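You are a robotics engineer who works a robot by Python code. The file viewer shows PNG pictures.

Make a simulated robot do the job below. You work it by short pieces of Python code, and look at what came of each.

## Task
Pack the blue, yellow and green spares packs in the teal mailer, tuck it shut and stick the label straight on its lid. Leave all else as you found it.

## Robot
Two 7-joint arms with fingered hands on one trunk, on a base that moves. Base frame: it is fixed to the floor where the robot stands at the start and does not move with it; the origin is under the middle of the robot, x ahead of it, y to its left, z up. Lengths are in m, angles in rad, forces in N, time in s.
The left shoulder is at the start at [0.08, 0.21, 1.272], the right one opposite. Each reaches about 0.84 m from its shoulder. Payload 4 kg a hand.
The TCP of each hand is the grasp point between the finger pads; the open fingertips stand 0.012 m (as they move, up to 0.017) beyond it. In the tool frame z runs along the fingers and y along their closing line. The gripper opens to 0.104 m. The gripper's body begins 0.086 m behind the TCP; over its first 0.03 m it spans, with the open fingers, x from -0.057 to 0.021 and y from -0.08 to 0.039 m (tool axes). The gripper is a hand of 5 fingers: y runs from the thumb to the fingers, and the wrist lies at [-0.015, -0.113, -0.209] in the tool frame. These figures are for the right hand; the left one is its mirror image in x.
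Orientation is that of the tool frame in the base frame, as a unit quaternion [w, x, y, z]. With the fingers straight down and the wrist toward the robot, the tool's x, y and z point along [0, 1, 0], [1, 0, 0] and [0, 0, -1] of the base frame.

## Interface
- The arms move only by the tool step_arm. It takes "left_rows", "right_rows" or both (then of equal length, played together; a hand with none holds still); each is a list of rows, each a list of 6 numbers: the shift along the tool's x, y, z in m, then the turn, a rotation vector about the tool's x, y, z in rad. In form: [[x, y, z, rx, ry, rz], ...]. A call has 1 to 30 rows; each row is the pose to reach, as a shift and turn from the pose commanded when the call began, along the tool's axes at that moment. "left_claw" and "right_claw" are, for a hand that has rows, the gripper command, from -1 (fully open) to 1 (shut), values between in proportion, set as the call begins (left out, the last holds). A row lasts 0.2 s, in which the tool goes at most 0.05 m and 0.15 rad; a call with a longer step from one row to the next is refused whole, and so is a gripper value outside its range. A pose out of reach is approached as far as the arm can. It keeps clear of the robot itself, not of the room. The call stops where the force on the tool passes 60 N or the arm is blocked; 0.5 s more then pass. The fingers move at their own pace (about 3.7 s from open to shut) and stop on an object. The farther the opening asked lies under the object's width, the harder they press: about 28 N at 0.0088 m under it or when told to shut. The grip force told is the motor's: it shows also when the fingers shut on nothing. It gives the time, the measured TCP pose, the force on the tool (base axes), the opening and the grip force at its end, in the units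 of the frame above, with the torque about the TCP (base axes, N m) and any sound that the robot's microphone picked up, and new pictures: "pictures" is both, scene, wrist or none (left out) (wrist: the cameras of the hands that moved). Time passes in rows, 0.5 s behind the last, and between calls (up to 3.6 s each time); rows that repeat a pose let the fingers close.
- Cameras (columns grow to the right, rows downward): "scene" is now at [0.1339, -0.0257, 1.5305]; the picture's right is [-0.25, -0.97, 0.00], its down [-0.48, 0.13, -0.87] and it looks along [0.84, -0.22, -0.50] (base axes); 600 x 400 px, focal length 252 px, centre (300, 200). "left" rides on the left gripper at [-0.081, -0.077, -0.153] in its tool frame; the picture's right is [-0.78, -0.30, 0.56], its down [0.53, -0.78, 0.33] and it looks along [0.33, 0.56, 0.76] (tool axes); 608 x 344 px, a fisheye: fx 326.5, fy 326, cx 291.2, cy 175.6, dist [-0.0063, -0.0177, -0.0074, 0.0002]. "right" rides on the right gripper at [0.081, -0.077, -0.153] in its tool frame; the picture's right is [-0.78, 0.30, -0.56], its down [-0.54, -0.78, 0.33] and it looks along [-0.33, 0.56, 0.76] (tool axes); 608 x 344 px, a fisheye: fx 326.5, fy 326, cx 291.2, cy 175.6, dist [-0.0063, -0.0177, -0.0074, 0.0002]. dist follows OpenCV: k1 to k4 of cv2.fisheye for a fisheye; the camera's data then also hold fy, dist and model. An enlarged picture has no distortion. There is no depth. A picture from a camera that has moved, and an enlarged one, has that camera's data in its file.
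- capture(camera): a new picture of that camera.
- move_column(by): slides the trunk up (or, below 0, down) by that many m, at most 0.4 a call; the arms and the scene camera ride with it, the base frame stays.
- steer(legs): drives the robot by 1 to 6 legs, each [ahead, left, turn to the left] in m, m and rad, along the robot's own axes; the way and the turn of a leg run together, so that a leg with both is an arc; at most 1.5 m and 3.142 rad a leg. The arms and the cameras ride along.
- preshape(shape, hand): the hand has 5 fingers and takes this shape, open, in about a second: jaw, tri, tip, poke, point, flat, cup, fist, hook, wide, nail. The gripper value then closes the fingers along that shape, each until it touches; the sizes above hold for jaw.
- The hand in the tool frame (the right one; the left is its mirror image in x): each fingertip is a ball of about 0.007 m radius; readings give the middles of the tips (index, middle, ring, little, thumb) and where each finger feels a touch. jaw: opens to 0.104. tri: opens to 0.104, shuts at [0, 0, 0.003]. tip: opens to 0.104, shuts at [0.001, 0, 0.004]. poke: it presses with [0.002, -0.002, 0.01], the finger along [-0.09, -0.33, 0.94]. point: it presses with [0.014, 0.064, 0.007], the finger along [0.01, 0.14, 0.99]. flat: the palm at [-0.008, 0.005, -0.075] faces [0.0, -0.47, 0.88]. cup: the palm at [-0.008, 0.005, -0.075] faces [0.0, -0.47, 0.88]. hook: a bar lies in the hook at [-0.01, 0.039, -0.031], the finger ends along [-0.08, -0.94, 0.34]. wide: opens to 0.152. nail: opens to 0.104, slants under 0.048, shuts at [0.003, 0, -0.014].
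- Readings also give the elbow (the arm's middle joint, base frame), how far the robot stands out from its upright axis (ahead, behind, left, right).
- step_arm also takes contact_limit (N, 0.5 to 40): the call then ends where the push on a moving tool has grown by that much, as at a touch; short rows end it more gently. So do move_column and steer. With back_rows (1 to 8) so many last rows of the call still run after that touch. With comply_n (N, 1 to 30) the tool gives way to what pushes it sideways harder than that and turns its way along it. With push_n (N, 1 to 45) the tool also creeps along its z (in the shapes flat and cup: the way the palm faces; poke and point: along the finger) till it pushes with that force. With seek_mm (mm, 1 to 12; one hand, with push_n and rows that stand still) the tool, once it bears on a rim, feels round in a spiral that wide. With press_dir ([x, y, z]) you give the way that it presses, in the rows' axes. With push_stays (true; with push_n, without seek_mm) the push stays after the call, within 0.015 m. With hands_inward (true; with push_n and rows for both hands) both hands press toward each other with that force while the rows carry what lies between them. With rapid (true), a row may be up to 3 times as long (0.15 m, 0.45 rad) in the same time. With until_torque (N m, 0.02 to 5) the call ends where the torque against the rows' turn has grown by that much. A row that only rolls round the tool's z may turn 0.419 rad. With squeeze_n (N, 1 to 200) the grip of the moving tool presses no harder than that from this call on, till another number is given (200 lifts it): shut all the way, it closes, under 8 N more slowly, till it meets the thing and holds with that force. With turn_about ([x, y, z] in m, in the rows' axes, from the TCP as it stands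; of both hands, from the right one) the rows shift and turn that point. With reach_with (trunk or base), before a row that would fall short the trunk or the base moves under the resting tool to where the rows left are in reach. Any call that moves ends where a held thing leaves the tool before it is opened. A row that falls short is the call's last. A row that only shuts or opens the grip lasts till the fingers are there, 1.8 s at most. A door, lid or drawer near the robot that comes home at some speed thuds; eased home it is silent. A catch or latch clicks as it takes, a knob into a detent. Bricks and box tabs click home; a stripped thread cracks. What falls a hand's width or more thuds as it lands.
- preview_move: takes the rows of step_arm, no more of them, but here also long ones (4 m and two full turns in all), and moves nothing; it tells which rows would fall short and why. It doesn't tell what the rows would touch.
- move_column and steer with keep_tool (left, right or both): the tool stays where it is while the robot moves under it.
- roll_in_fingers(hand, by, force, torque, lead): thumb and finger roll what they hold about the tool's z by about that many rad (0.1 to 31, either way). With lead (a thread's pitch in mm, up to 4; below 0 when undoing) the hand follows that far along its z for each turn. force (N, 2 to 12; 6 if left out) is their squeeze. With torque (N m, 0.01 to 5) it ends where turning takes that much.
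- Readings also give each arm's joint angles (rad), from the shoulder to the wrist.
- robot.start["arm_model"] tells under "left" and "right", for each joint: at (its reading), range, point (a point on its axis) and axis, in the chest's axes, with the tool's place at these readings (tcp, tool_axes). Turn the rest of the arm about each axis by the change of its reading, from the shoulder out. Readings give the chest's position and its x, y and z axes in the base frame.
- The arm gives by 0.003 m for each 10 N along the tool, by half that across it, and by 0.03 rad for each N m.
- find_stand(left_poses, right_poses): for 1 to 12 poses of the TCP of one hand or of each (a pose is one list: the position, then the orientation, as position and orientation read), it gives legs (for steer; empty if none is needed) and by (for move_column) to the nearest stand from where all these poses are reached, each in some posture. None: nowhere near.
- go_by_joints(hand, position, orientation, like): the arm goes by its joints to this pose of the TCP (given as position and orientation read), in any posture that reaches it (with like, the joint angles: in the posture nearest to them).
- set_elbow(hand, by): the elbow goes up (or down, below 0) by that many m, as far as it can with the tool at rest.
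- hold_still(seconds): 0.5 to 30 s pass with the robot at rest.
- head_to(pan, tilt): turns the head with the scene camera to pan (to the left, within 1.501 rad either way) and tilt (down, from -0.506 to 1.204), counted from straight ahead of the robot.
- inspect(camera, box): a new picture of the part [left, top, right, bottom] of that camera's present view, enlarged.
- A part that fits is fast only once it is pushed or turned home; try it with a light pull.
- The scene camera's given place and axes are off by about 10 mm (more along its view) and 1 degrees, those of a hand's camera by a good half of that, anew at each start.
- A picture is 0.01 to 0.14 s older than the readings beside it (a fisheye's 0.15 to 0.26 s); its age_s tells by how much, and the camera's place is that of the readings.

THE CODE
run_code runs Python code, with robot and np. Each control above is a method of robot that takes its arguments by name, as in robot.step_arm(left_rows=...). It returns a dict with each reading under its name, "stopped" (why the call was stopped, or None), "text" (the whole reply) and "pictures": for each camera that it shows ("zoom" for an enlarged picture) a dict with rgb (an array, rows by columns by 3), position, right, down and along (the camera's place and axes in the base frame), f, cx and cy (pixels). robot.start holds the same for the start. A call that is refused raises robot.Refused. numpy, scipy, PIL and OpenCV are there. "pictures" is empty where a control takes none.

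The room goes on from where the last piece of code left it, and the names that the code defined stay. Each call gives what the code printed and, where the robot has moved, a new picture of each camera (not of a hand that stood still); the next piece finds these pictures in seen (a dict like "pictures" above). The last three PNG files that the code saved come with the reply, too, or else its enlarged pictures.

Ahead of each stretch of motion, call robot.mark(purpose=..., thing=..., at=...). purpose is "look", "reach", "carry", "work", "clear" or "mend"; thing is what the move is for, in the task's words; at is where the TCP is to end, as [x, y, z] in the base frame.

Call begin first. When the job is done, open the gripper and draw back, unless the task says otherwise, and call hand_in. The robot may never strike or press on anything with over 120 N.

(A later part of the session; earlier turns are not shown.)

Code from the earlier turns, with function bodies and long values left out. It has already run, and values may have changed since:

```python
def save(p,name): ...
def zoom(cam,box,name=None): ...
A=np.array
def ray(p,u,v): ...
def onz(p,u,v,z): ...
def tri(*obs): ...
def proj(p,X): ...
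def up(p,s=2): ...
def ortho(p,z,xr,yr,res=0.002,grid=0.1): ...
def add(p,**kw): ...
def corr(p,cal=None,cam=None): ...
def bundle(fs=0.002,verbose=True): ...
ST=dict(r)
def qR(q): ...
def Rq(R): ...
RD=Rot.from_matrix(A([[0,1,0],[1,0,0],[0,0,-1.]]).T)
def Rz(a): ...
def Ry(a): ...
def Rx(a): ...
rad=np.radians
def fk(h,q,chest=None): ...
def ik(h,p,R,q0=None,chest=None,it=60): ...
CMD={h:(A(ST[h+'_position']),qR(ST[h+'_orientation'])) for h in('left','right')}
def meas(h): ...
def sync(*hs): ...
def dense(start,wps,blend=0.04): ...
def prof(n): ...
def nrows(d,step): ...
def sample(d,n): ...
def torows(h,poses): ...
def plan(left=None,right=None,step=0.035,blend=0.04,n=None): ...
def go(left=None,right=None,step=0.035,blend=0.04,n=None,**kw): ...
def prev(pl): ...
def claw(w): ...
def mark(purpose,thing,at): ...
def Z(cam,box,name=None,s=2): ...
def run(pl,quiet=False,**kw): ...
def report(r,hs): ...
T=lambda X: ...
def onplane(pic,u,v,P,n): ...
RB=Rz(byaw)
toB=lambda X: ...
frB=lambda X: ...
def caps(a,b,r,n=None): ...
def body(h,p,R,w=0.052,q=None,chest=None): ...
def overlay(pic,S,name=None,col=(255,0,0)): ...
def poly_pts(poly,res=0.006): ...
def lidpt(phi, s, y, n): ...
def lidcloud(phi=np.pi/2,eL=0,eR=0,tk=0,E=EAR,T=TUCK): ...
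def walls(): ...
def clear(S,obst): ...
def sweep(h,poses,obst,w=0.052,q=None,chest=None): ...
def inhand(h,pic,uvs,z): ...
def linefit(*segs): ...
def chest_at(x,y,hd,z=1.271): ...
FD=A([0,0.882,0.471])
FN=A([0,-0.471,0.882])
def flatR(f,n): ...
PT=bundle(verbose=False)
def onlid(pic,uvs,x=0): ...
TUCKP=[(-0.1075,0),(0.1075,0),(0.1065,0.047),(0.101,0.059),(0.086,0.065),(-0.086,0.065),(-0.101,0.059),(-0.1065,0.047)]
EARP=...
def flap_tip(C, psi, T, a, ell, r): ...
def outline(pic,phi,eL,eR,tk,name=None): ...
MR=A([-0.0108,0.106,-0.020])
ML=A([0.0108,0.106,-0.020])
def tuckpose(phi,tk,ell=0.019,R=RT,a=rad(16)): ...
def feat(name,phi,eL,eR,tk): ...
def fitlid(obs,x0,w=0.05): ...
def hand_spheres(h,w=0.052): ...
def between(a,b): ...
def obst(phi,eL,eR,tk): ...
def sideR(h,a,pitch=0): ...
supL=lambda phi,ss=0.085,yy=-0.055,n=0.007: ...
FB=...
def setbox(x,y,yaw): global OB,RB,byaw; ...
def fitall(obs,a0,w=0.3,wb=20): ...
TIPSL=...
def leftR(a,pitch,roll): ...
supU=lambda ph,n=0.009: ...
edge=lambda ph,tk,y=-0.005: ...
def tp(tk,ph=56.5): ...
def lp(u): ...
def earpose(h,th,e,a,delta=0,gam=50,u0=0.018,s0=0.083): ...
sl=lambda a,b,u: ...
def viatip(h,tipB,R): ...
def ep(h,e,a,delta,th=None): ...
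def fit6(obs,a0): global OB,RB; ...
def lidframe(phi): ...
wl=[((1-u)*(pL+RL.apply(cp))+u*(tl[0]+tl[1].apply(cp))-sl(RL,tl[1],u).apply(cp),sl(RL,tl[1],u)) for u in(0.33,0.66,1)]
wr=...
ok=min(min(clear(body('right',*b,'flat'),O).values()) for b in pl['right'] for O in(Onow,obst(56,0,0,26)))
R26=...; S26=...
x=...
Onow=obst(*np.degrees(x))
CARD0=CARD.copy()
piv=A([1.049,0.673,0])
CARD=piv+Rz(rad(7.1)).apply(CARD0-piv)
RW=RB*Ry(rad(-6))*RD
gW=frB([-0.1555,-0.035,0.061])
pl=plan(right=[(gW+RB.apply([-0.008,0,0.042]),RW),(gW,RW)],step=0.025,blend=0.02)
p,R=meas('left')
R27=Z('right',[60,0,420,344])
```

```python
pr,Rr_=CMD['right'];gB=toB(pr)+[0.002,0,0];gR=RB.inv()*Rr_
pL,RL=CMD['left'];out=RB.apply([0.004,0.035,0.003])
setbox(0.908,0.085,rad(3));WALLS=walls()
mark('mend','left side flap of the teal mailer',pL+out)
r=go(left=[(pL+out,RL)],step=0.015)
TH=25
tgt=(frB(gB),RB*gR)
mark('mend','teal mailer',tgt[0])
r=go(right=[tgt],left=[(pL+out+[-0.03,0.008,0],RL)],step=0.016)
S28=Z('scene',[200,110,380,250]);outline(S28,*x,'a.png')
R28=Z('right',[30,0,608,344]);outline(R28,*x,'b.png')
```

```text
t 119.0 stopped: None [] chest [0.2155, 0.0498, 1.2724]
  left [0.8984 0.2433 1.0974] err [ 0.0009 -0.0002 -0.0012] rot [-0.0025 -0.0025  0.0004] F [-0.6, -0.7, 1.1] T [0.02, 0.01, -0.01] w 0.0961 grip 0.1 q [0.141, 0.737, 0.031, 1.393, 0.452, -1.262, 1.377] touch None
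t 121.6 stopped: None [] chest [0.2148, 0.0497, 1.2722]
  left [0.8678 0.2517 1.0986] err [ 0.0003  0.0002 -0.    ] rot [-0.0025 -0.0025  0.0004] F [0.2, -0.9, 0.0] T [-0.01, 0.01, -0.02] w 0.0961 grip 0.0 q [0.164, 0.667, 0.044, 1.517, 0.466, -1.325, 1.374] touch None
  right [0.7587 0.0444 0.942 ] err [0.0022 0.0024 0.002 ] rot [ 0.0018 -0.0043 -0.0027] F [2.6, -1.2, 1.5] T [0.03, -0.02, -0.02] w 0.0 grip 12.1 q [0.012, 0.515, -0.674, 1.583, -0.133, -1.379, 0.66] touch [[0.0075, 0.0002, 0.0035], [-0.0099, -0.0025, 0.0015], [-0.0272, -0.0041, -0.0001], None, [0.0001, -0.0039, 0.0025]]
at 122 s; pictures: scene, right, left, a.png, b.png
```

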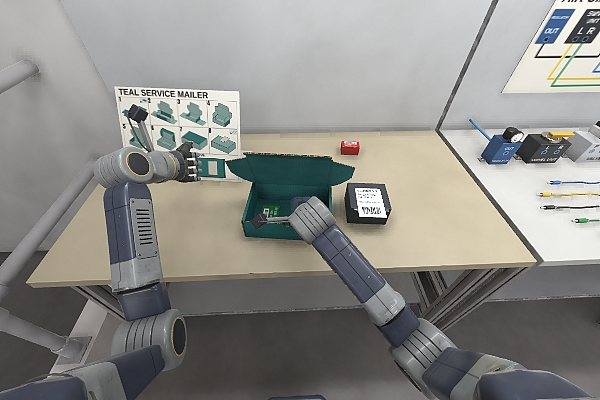

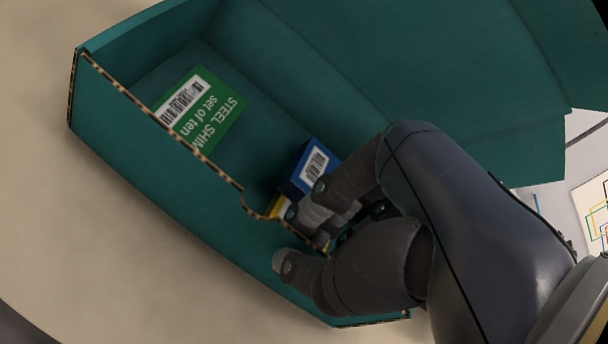

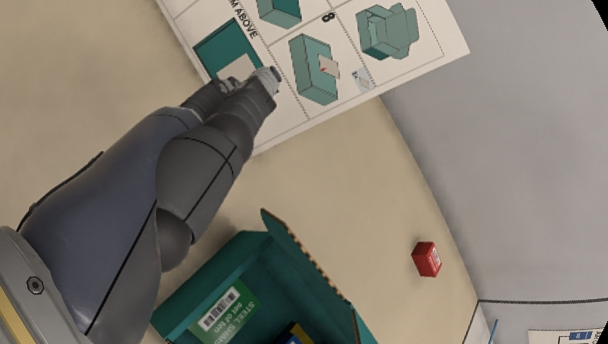

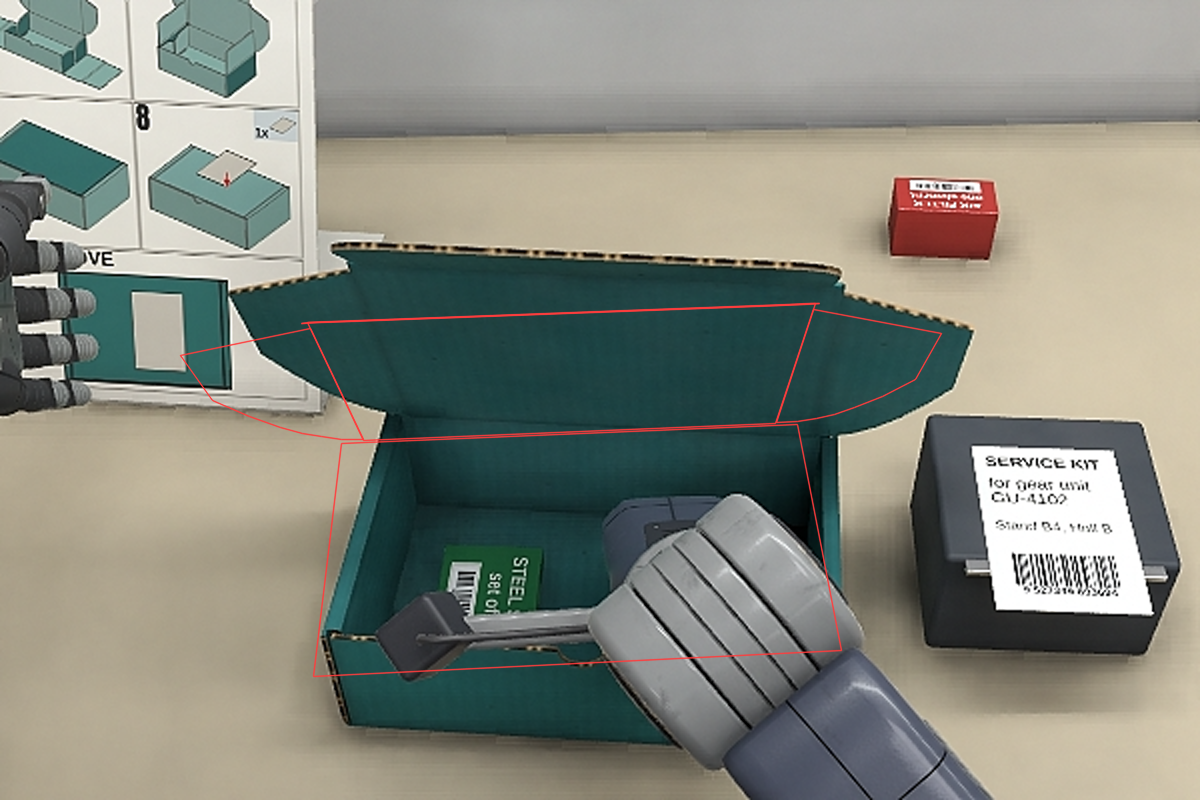

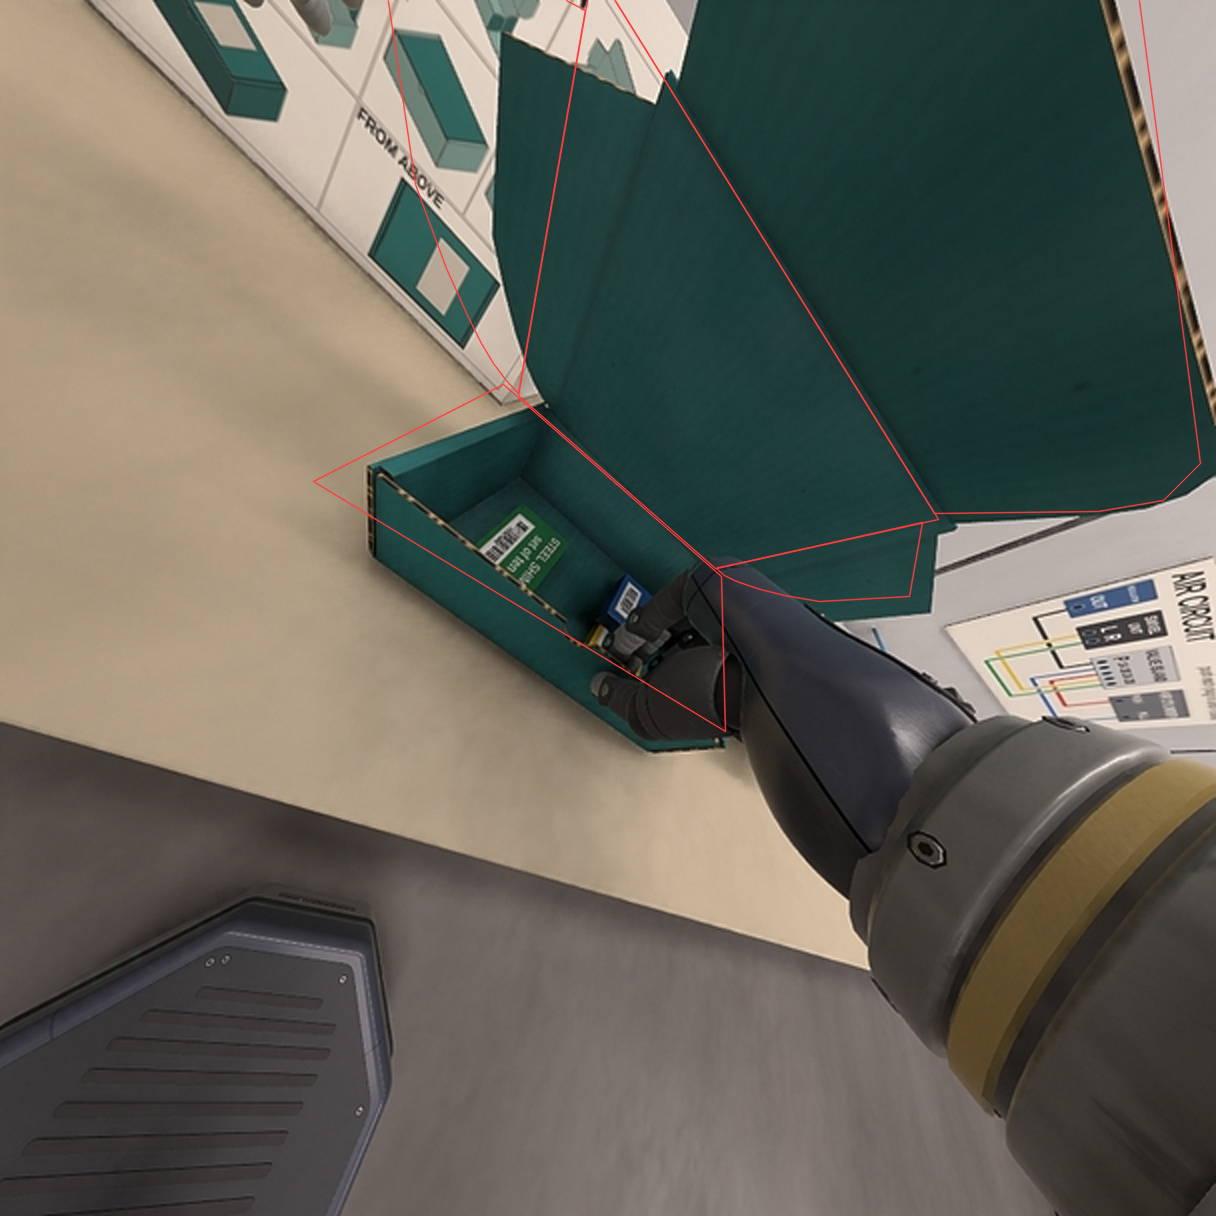

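```python
x=fitall([(S28,'earLtip',229,294),(S28,'earL2',263,354),(S28,'earRtip',973,332),(S28,'earR2',952,389),(S28,'lidR',845,285),(S28,'edge',600,262),(S28,'FLtop',332,636),(S28,'FLbot',350,725),(S28,'BLtop',387,413),(S28,'BRtop',839,437)],[65,0,0,26],wb=2)
pr,Rr_=CMD['right'];tgt=(pr+[-0.002,0.006,0.001],Rz(rad(12))*Rr_)
mark('mend','teal mailer',tgt[0])
r=go(right=[tgt],step=0.02)
S29=Z('scene',[200,110,380,250]);setbox(0.908,0.085,rad(3));outline(S29,*x,'a.png')
```

```text
phi,eL,eR,tk [69.1277  2.7943  3.4542 27.8446] box [0.915  0.0631 0.879 ] -4.7567656591000596 res [-0.4  0.7 -1.6 -1.   2.3  0.3  2.  -0.  -0.2 -0.5 -0.  -1.1 -0.5 -0.4  0.9  0.  -0.5 -0.8 -1.2]
t 123.3 stopped: None [] chest [0.2134, 0.048, 1.2707]
  right [0.7565 0.048  0.9407] err [ 0.002  -0.     -0.0003] rot [-0.0002 -0.0023 -0.0077] F [0.4, -0.9, -0.3] T [-0.02, 0.01, -0.09] w 0.0 grip 11.6 q [0.077, 0.503, -0.679, 1.602, 0.017, -1.297, 0.428] touch [[0.0087, 0.0014, 0.0045], [-0.0082, -0.0032, 0.0006], None, None, [-0.0015, -0.0039, 0.0041]]
at 123 s; pictures: scene, right, a.png
```

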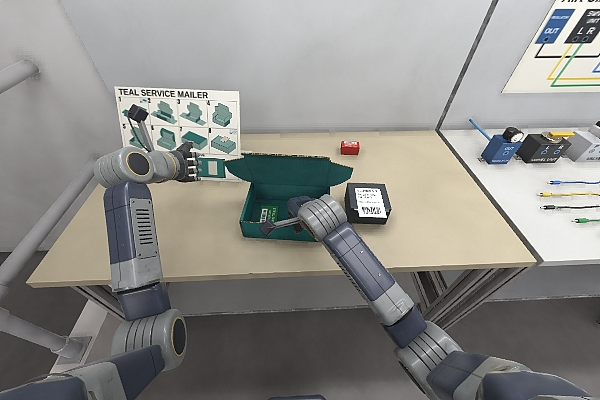

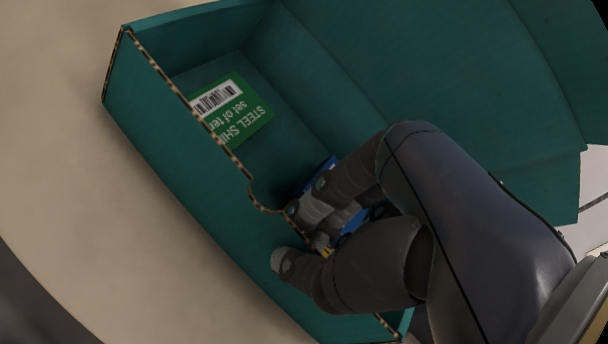

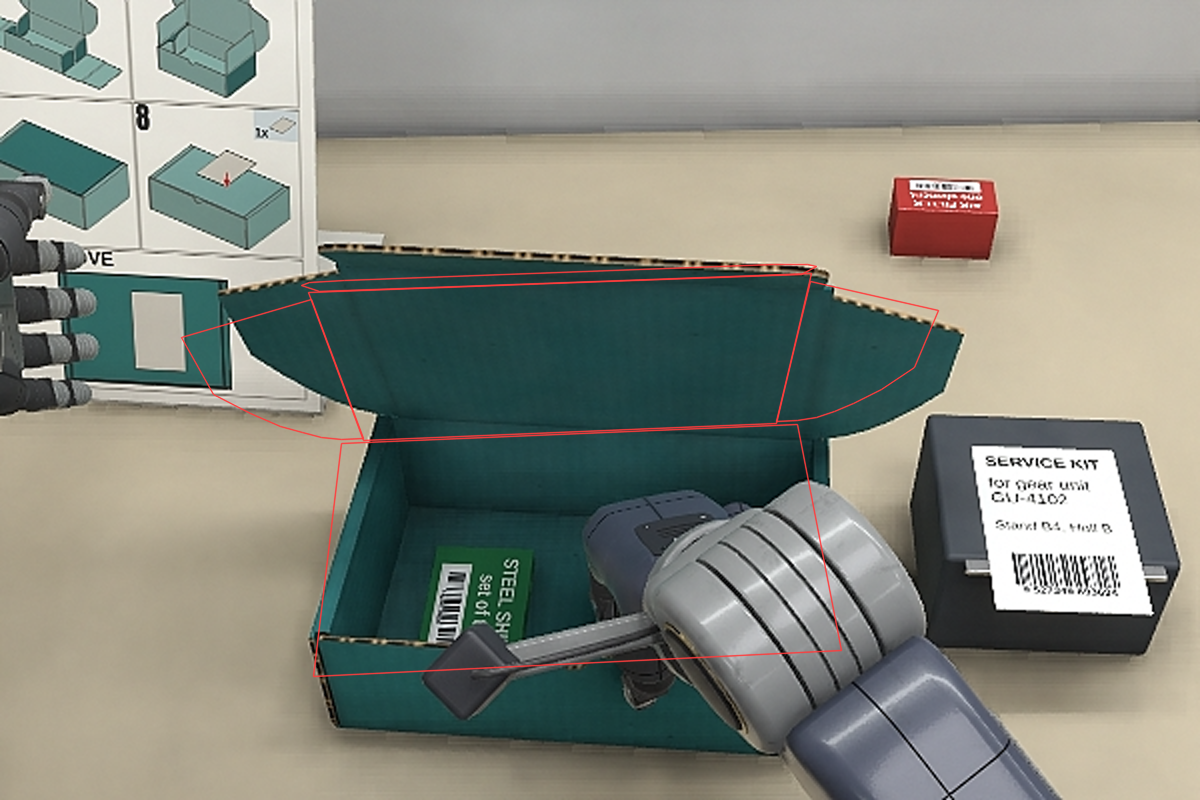

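```python
S30=Z('scene',[200,110,380,250],'s30.png')
L30=Z('left',[0,0,608,344],'l30.png')
R30=Z('right',[0,0,608,344],'r30.png')
print(S30['rgb'].shape,L30['rgb'].shape)
print(EARP,TUCKP,FB,FD,FN,ML,MR,TIPSL)
print(ST['text'])
```

```text
(800, 1200, 3) (1216, 1216, 3)
[(0, 0.0015), (0.0115, 0.003), (0.021, 0.008), (0.03, 0.015), (0.039, 0.025), (0.051, 0.042), (0.0635, 0.066), (0.0635, 0.123), (0, 0.147)] [(-0.1075, 0), (0.1075, 0), (0.1065, 0.047), (0.101, 0.059), (0.086, 0.065), (-0.086, 0.065), (-0.101, 0.059), (-0.1065, 0.047)] {'FLbot': [-0.157, 0.1226, 0.002], 'FRbot': [-0.157, -0.1226, 0.002], 'FLtop': [-0.1565, 0.1205, 0.0765], 'FRtop': [-0.1565, -0.1205, 0.0765], 'notchL': [-0.1567, 0.0112, 0.0757], 'notchR': [-0.1567, -0.0112, 0.0757], 'BLtop': [0.0005, 0.1245, 0.0765], 'BRtop': [0.0005, -0.1245, 0.0765], 'FLo': [-0.156, 0.1245, 0.0755], 'FRo': [-0.156, -0.1245, 0.0755]} [0.    0.882 0.471] [ 0.    -0.471  0.882] [ 0.0108  0.106  -0.02  ] [-0.0108  0.106  -0.02  ] [[-0.0119  0.0958 -0.0251]
 [ 0.0105  0.1055 -0.0203]
 [ 0.0321  0.0951 -0.0201]
 [ 0.0548  0.0746 -0.0369]
 [-0.0406  0.0568 -0.0467]]
t: 123.3
left_position: [0.8678, 0.2515, 1.0987]
left_orientation: [0.415, 0.164, 0.79, -0.421]
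left_ft_force: [-0.2, -0.2, 0.1]
left_wrist_torque: [-0.02, -0.02, -0.03]
left_gripper_width: 0.0961
left_finger_force: 0.0
left_shape: flat
left_fingertips: [[-0.0123, 0.0961, -0.0253], [0.0113, 0.1054, -0.0201], [0.0329, 0.0969, -0.0234], [0.0561, 0.0767, -0.0356], [-0.0398, 0.0565, -0.047]]
left_joint angles: [0.164, 0.667, 0.044, 1.517, 0.466, -1.325, 1.374]
left_elbow: [0.4533, 0.292, 1.0213]
right_position: [0.7565, 0.048, 0.9407]
right_orientation: [0.033, 0.611, 0.79, 0.042]
right_ft_force: [0.4, -0.9, -0.3]
right_wrist_torque: [-0.02, 0.01, -0.09]
right_gripper_width: 0.0
right_finger_force: 11.6
right_shape: jaw
right_fingertips: [[0.0059, 0.0066, 0.0045], [-0.0099, 0.003, 0.0022], [-0.0274, -0.0021, -0.0009], [-0.0438, 0.0019, -0.0116], [0.0009, -0.0086, 0.0035]]
right_touch: [[0.0087, 0.0014, 0.0045], [-0.0082, -0.0032, 0.0006], -, -, [-0.0015, -0.0039, 0.0041]]
right_joint angles: [0.077, 0.503, -0.679, 1.602, 0.017, -1.297, 0.428]
right_elbow: [0.4272, -0.1799, 0.9998]
right joints allow a turn about the tool's z of: [2.618, -2.793]
trunk travel left (down, up): [-0.646, 0.194]
robot x, y, heading: [0.2112, 0.0472, 0.03]
stands out: [0.729, 0.27, 0.34, 0.296]
chest position: [0.2134, 0.048, 1.2707]
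chest axes: [[0.9996, 0.0289, -0.0028], [-0.0289, 0.9996, -0.0002], [0.0028, 0.0003, 1.0]]
head pan, tilt: [-0.051, 0.799]
at 123 s; pictures: s30.png, l30.png, r30.png
```

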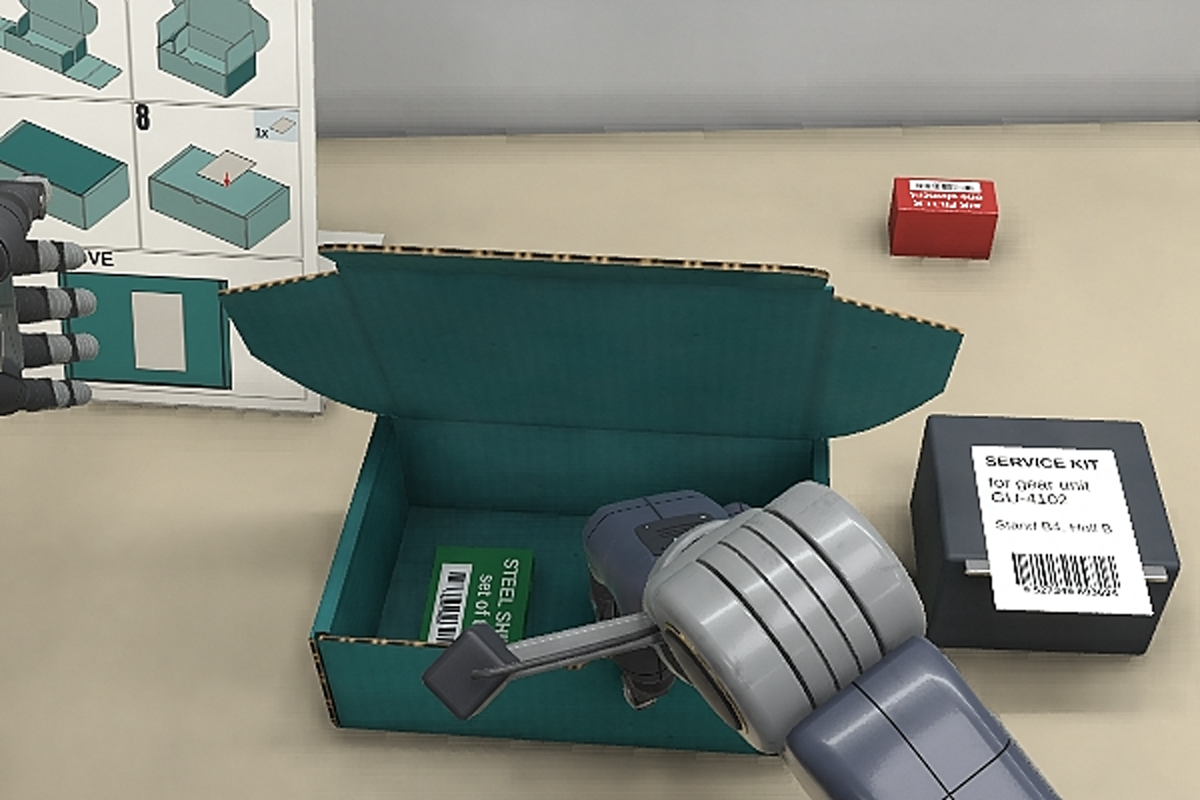

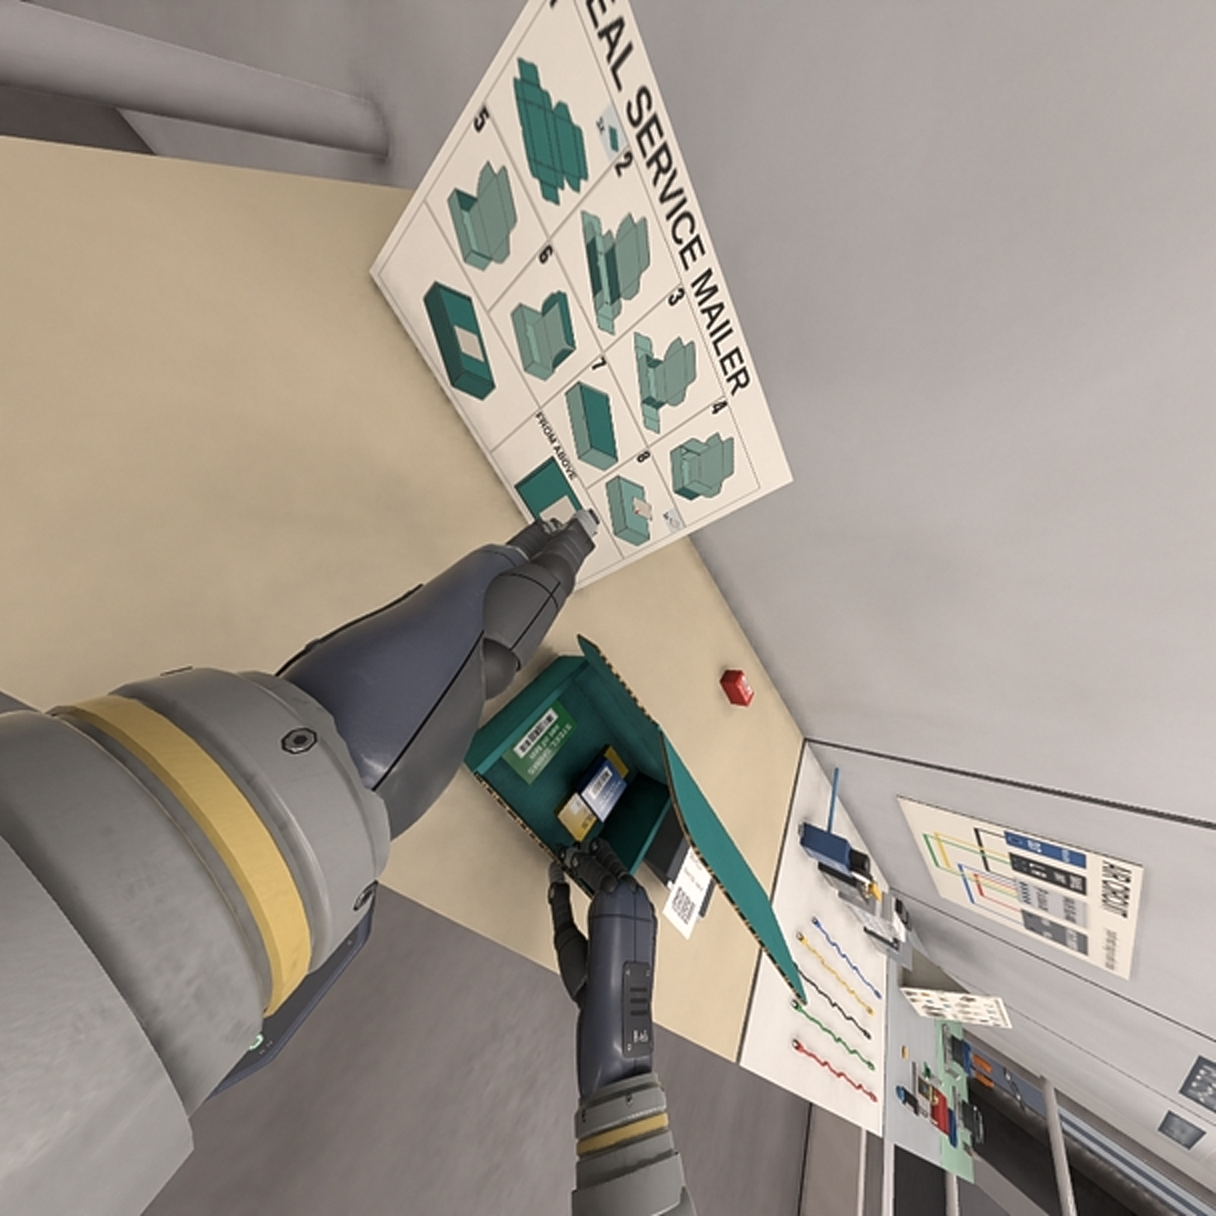

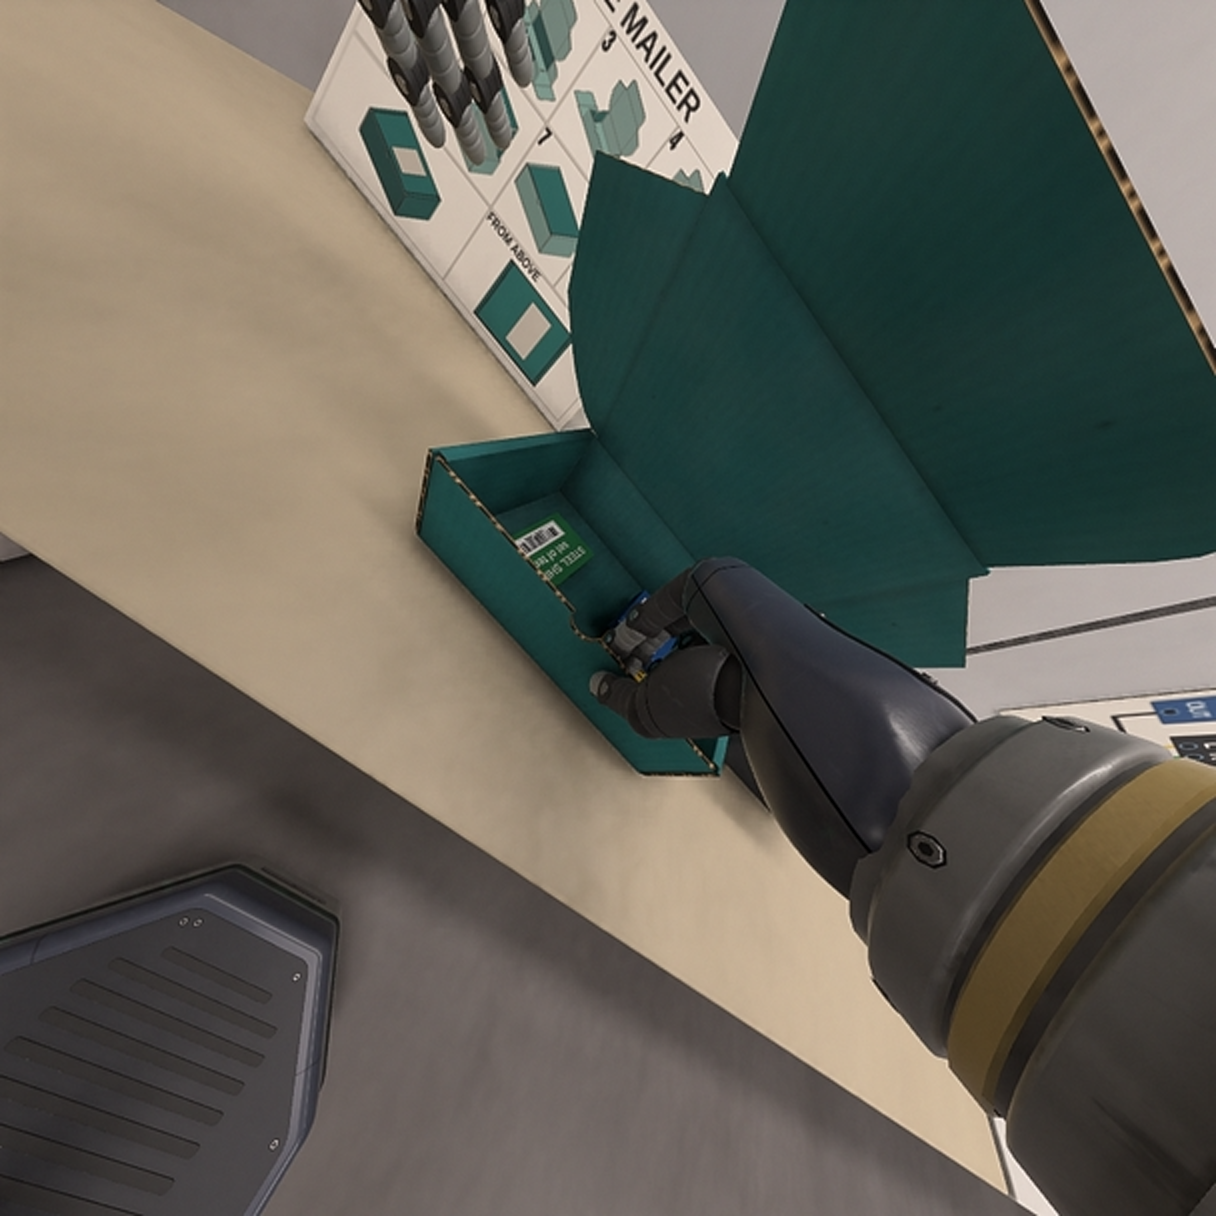

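```python
obs=[(S30,'earLtip',219,296),(S30,'earL2',253,356),(S30,'earRtip',963,335),(S30,'earR2',943,392),(S30,'lidR',834,288),(S30,'edge',600,258),(S30,'FLtop',321,638),(S30,'FLbot',339,727),(S30,'BLtop',377,415),(S30,'BRtop',830,439),
(R30,'earLtip',596,151),(R30,'earRtip',965,667),(R30,'FLbot',419,531),(R30,'FRbot',641,774),(R30,'FLtop',436,452),(R30,'FRtop',718,770),(R30,'lidR',988,573),(R30,'lidL',722,172)]
ang=fitall(obs,[69,3,3,27],wb=2)
outline(S30,*ang,'o1.png');outline(R30,*ang,'o2.png');outline(L30,*ang,'o3.png')
WALLS=walls()
print(CMD['left'][0],CMD['right'][0],meas('right')[0],toB(meas('right')[0]))
```

```text
phi,eL,eR,tk [68.1238  2.8742  3.8526 23.9593] box [0.9164 0.0672 0.879 ] -4.833617879084951 res [ 0.8  0.8  0.6 -2.9  3.   0.7  2.5 -1.6  1.2 -0.   0.   1.5 -5.   2.7 -3.5  3.1 -4.3  0.6 -4.6 -2.3 -4.5  4.   2.6 -1.   3.2 -2.  -3.   3.3  0.1 -0.2 -2.8
  8.3 -2.2 -2.2 -7.8]
[0.8675 0.2515 1.0986] [0.7545 0.048  0.941 ] [0.7565 0.048  0.9407] [-0.1577 -0.0326  0.0617]
at 123 s; pictures: o1.png, o2.png, o3.png
```

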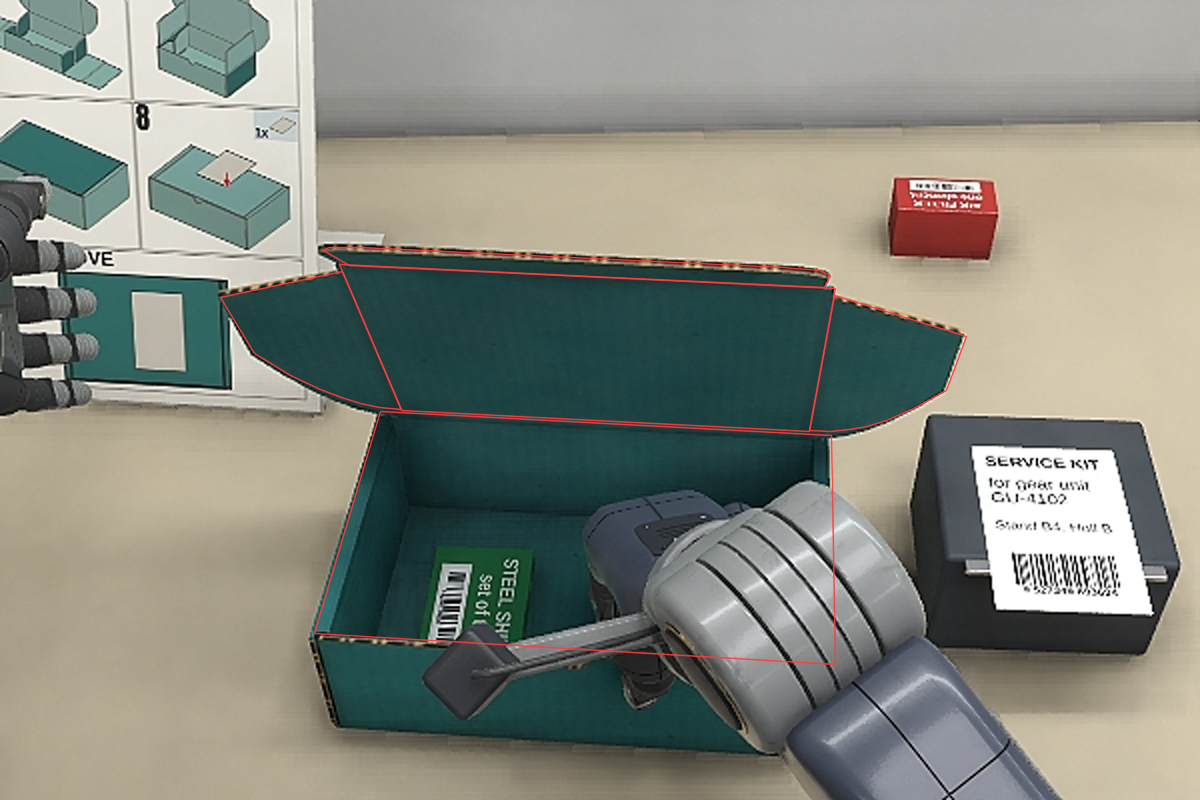

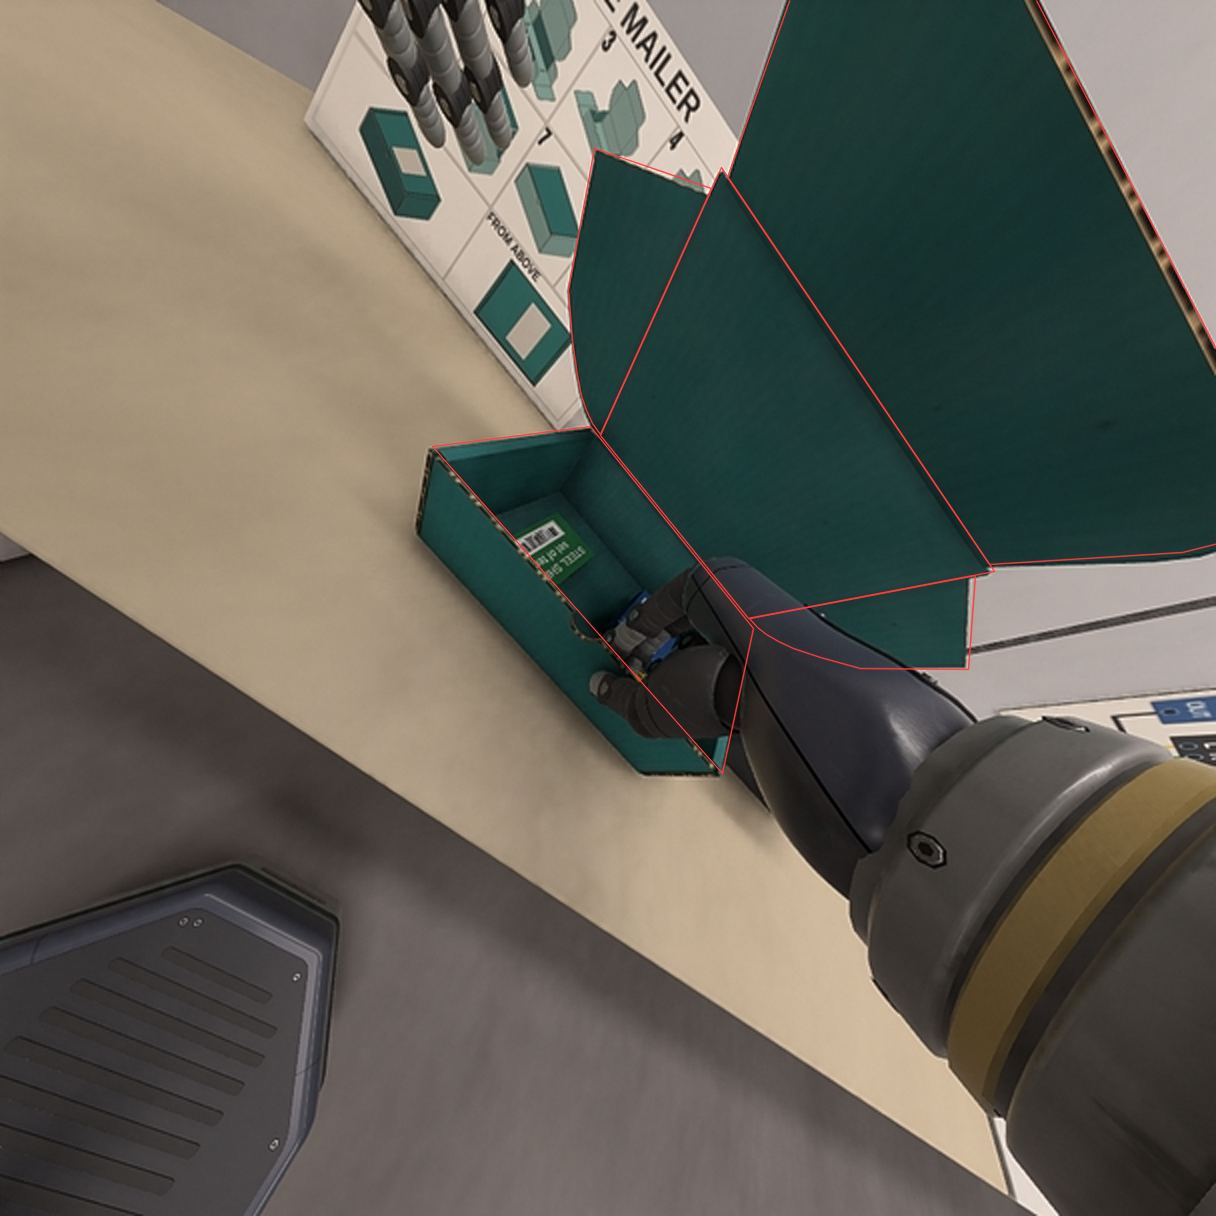

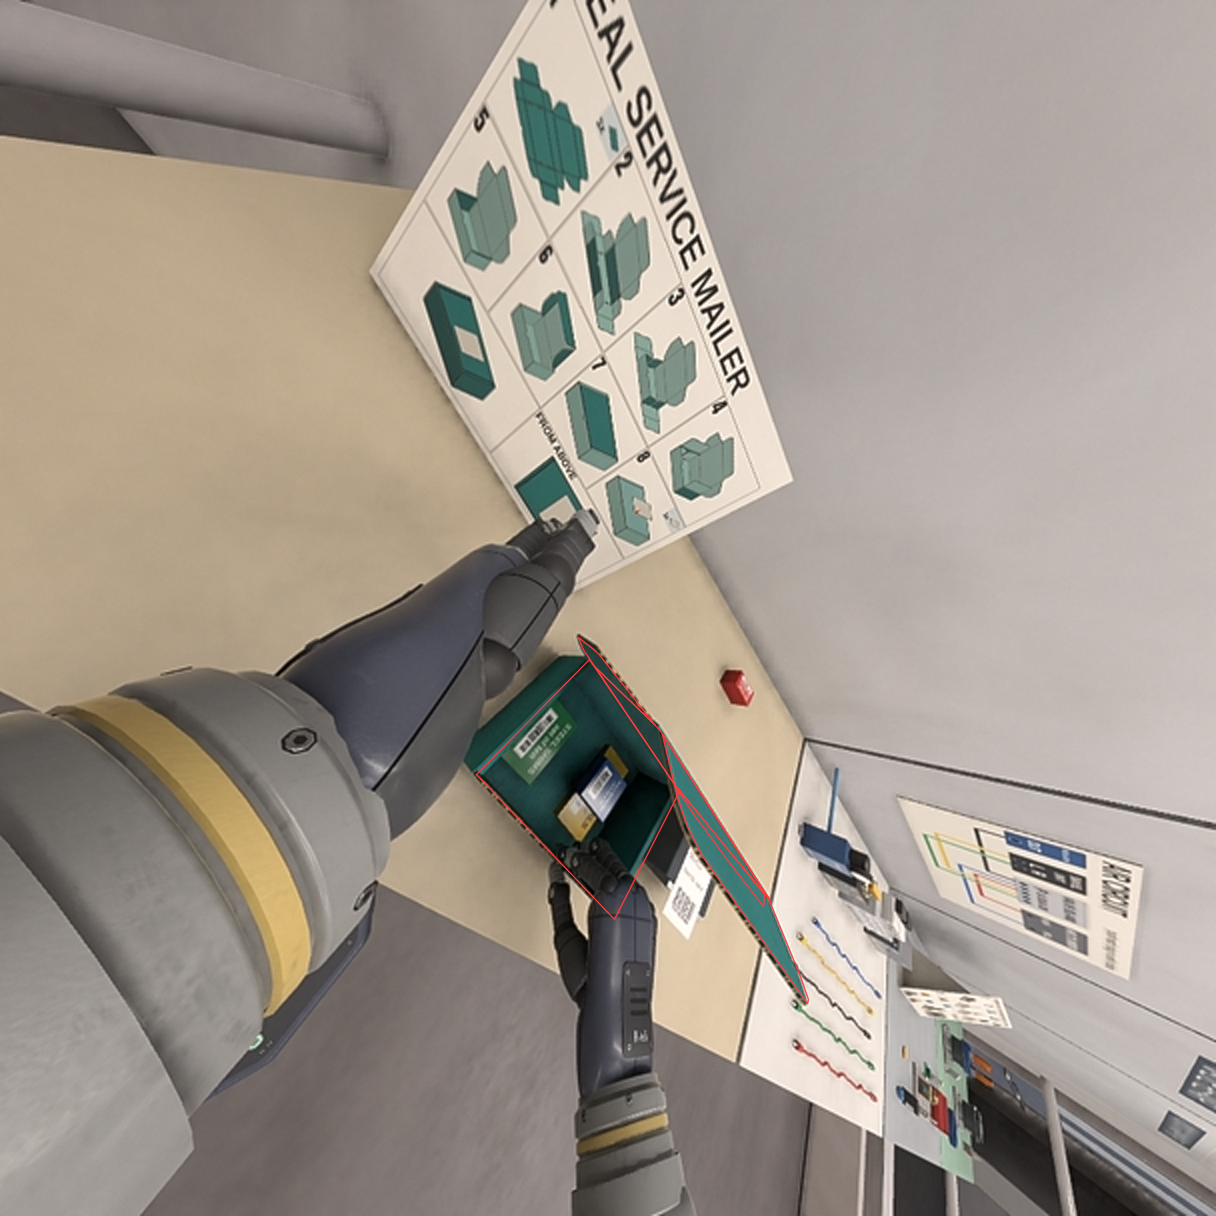

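```python
setbox(0.915,0.068,rad(-4.8));WALLS=walls();TH=21.5
O=obst(68.5,3,3.5,25)
pR,RR=ep('right',3.5,12,-0.008);pL,RL=ep('left',3,6,-0.008)
print(pR,pL)
p0,R0=CMD['right']
stand=(pR-RR.apply(FD)*0.065-RB.apply([0,0.015,0]),RR)
up1=(p0+A([-0.002,0,0.042]),R0)
mid=(A([0.755,-0.02,1.03]),sl(R0,RR,0.4))
pl1=plan(right=[up1,mid,stand],step=0.035,blend=0.012)
print(len(pl1['right']),stand[0])
q=sweep('right',pl1['right'][3:],O,0.03)
for p,R in pl1['right'][:6]:print(toB(p),clear(body('right',p,R,0.03),O))
CM=dict(CMD);CMD['right']=stand
pl2=plan(right=[(pR,RR)],left=[(pL,RL)],step=0.02);CMD.update(CM)
q=sweep('right',pl2['right'],O,'flat',q);qL=sweep('left',pl2['left'],O,'flat')
for e,a in((6,12),(30,12),(60,10),(88,3)):
    P=ep('right',e,a,0);q=sweep('right',[P],obst(68.5,3,e,25),'flat',q)
    print('  between',between(body('right',*P,'flat',q),body('left',pL,RL,'flat',qL)))
for e,a in((6,6),(30,8),(60,8),(88,3)):
    PL=ep('left',e,a,0);qL=sweep('left',[PL],obst(68.5,e,88,25),'flat',qL)
    print('  between',between(body('right',*P,'flat',q),body('left',*PL,'flat',qL)))
prev(pl1)
```

```text
[ 0.8638 -0.0506  1.0897] [0.8909 0.1945 1.0923]
19 [ 0.7997 -0.0713  1.1053]
right ik err 0.0002 q [ 0.3314  0.3339 -0.142   1.7657  0.8541 -1.0179  0.9076] {'lid': (0.0363, 12), 'earL': (0.1731, 0), 'earR': (0.0232, 15), 'tuck': (0.0343, 12), 'walls': (0.0341, 0), 'card': (0.3276, 0), 'disp': (0.0764, 6), 'table': (0.1036, 0), 'wall': (0.5089, 15)}
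[-0.1586 -0.0334  0.0704] {'lid': 0.0824, 'earL': 0.161, 'earR': 0.0922, 'tuck': 0.0882, 'walls': 0.0057, 'card': 0.2962, 'disp': 0.1116}
[-0.1598 -0.0336  0.0956] {'lid': 0.0743, 'earL': 0.156, 'earR': 0.0847, 'tuck': 0.0707, 'walls': 0.0133, 'card': 0.3047, 'disp': 0.1162}
[-0.159  -0.0434  0.1109] {'lid': 0.0697, 'earL': 0.1627, 'earR': 0.0739, 'tuck': 0.0617, 'walls': 0.028, 'card': 0.3171, 'disp': 0.1096}
[-0.1577 -0.0544  0.1185] {'lid': 0.0679, 'earL': 0.1731, 'earR': 0.0685, 'tuck': 0.059, 'walls': 0.0341, 'card': 0.3276, 'disp': 0.1004}
[-0.1564 -0.0654  0.1262] {'lid': 0.0673, 'earL': 0.1846, 'earR': 0.067, 'tuck': 0.0552, 'walls': 0.0401, 'card': 0.3383, 'disp': 0.0925}
[-0.1551 -0.0763  0.1338] {'lid': 0.0686, 'earL': 0.1953, 'earR': 0.0656, 'tuck': 0.0498, 'walls': 0.0438, 'card': 0.3485, 'disp': 0.086}
right ik err 0.0001 q [ 0.2526  0.4858 -0.1683  1.4977  0.8555 -0.8699  0.8819] {'lid': (0.0695, 11), 'earL': (0.2888, 11), 'earR': (0.0105, 11), 'tuck': (0.0713, 11), 'walls': (0.0896, 11), 'card': (0.3714, 11), 'disp': (0.0672, 11), 'table': (0.1432, 11), 'wall': (0.3859, 11)}
left ik err 0.0001 q [ 0.1564  0.6567  0.0583  1.2181  1.029  -1.0041  0.6046] {'lid': (0.0715, 11), 'earL': (0.0104, 11), 'earR': (0.2912, 11), 'tuck': (0.0721, 11), 'walls': (0.0919, 11), 'card': (0.1066, 11), 'disp': (0.3702, 11), 'table': (0.1389, 4), 'wall': (0.3548, 11)}
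right ik err 0.0002 q [ 0.2368  0.4765 -0.1744  1.5078  0.8356 -0.8558  0.9015] {'lid': (0.0614, 0), 'earL': (0.2802, 0), 'earR': (0.0026, 0), 'tuck': (0.0627, 0), 'walls': (0.0836, 0), 'card': (0.3641, 0), 'disp': (0.0662, 0), 'table': (0.1422, 0), 'wall': (0.3878, 0)}
  between 0.3
right ik err 0.0 q [ 0.228   0.3923 -0.1827  1.5905  0.8065 -0.8441  0.9176] {'lid': (0.0491, 0), 'earL': (0.2689, 0), 'earR': (0.0026, 0), 'tuck': (0.0501, 0), 'walls': (0.0713, 0), 'card': (0.362, 0), 'disp': (0.0576, 0), 'table': (0.1329, 0), 'wall': (0.4106, 0)}
  between 0.3
right ik err 0.0 q [ 0.167   0.3054 -0.2006  1.6665  0.6913 -0.7673  1.0228] {'lid': (0.0235, 0), 'earL': (0.2458, 0), 'earR': (0.0024, 0), 'tuck': (0.026, 0), 'walls': (0.0525, 0), 'card': (0.3493, 0), 'disp': (0.0567, 0), 'table': (0.124, 0), 'wall': (0.4309, 0)}
  between 0.3
right ik err 0.0 q [ 0.024   0.2626 -0.2001  1.6912  0.3713 -0.6271  1.3535] {'lid': (0.0006, 0), 'earL': (0.2239, 0), 'earR': (0.0005, 0), 'tuck': (0.0029, 0), 'walls': (0.0439, 0), 'card': (0.3349, 0), 'disp': (0.0703, 0), 'table': (0.1203, 0), 'wall': (0.438, 0)}
  between 0.2888
left ik err 0.0002 q [ 0.143   0.6381  0.0537  1.2432  1.0189 -0.993   0.6208] {'lid': (0.0633, 0), 'earL': (0.0024, 0), 'earR': (0.2828, 0), 'tuck': (0.0636, 0), 'walls': (0.0856, 0), 'card': (0.1091, 0), 'disp': (0.3618, 0), 'table': (0.142, 0), 'wall': (0.3586, 0)}
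  between 0.2803
left ik err 0.0 q [ 0.1496  0.563   0.0493  1.33    1.0314 -1.0301  0.6071] {'lid': (0.0519, 0), 'earL': (0.0025, 0), 'earR': (0.2726, 0), 'tuck': (0.0515, 0), 'walls': (0.0726, 0), 'card': (0.1264, 0), 'disp': (0.3494, 0), 'table': (0.1328, 0), 'wall': (0.3831, 0)}
  between 0.2698
left ik err 0.0 q [ 0.1153  0.4661  0.0372  1.4404  1.0058 -0.9998  0.6467] {'lid': (0.0255, 0), 'earL': (0.0024, 0), 'earR': (0.2483, 0), 'tuck': (0.0279, 0), 'walls': (0.0529, 0), 'card': (0.1464, 0), 'disp': (0.3253, 0), 'table': (0.124, 0), 'wall': (0.4073, 0)}
  between 0.2448
left ik err 0.0001 q [ 0.0286  0.3844  0.0195  1.5305  0.8937 -0.8555  0.7952] {'lid': (0.0006, 0), 'earL': (0.0005, 0), 'earR': (0.2239, 0), 'tuck': (0.0029, 0), 'walls': (0.0439, 0), 'card': (0.1595, 0), 'disp': (0.3015, 0), 'table': (0.1203, 0), 'wall': (0.4179, 0)}
  between 0.2169
every row is in reach
right fingertips at the last pose, as now bent (base frame): [[0.809, -0.067, 1.11], [0.801, -0.07, 1.095], [0.792, -0.072, 1.08], [0.788, -0.086, 1.066], [0.793, -0.064, 1.108]]
at 123 s; pictures: scene
```

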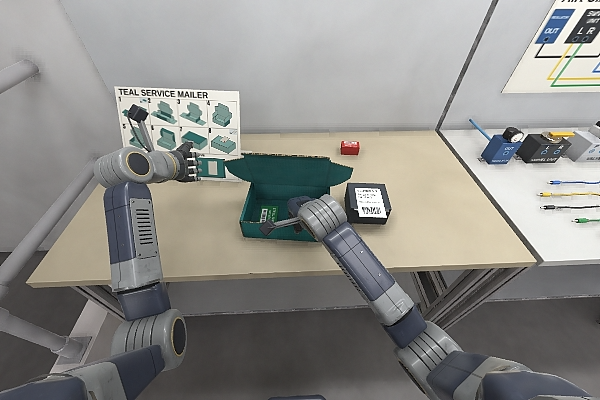

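```python
mark('reach','teal mailer lid side flaps',pR)
pl1={'right':[CMD['right']]+plan(right=[up1,mid,stand],step=0.04,blend=0.012)['right']}
r=run(pl1,right_claw=claw(0.035))
if not r['stopped']:
    r=robot.preshape(shape='flat',hand='right');ST.clear();ST.update(r)
    S31=Z('scene',[200,110,380,250]);outline(S31,*rad(A([68.5,3,3.5,25])),'o1.png')
```

```text
t 129.0 stopped: None [] chest [0.2132, 0.0478, 1.2704]
  right [ 0.8004 -0.07    1.1057] err [0.0007 0.0013 0.0004] rot [-0.0003  0.0006 -0.0053] F [0.4, -0.7, 1.0] T [-0.02, 0.03, 0.02] w 0.0338 grip 0.0 q [0.326, 0.325, -0.138, 1.785, 0.841, -1.019, 0.918] touch None
at 130 s; pictures: scene, right, o1.png
```

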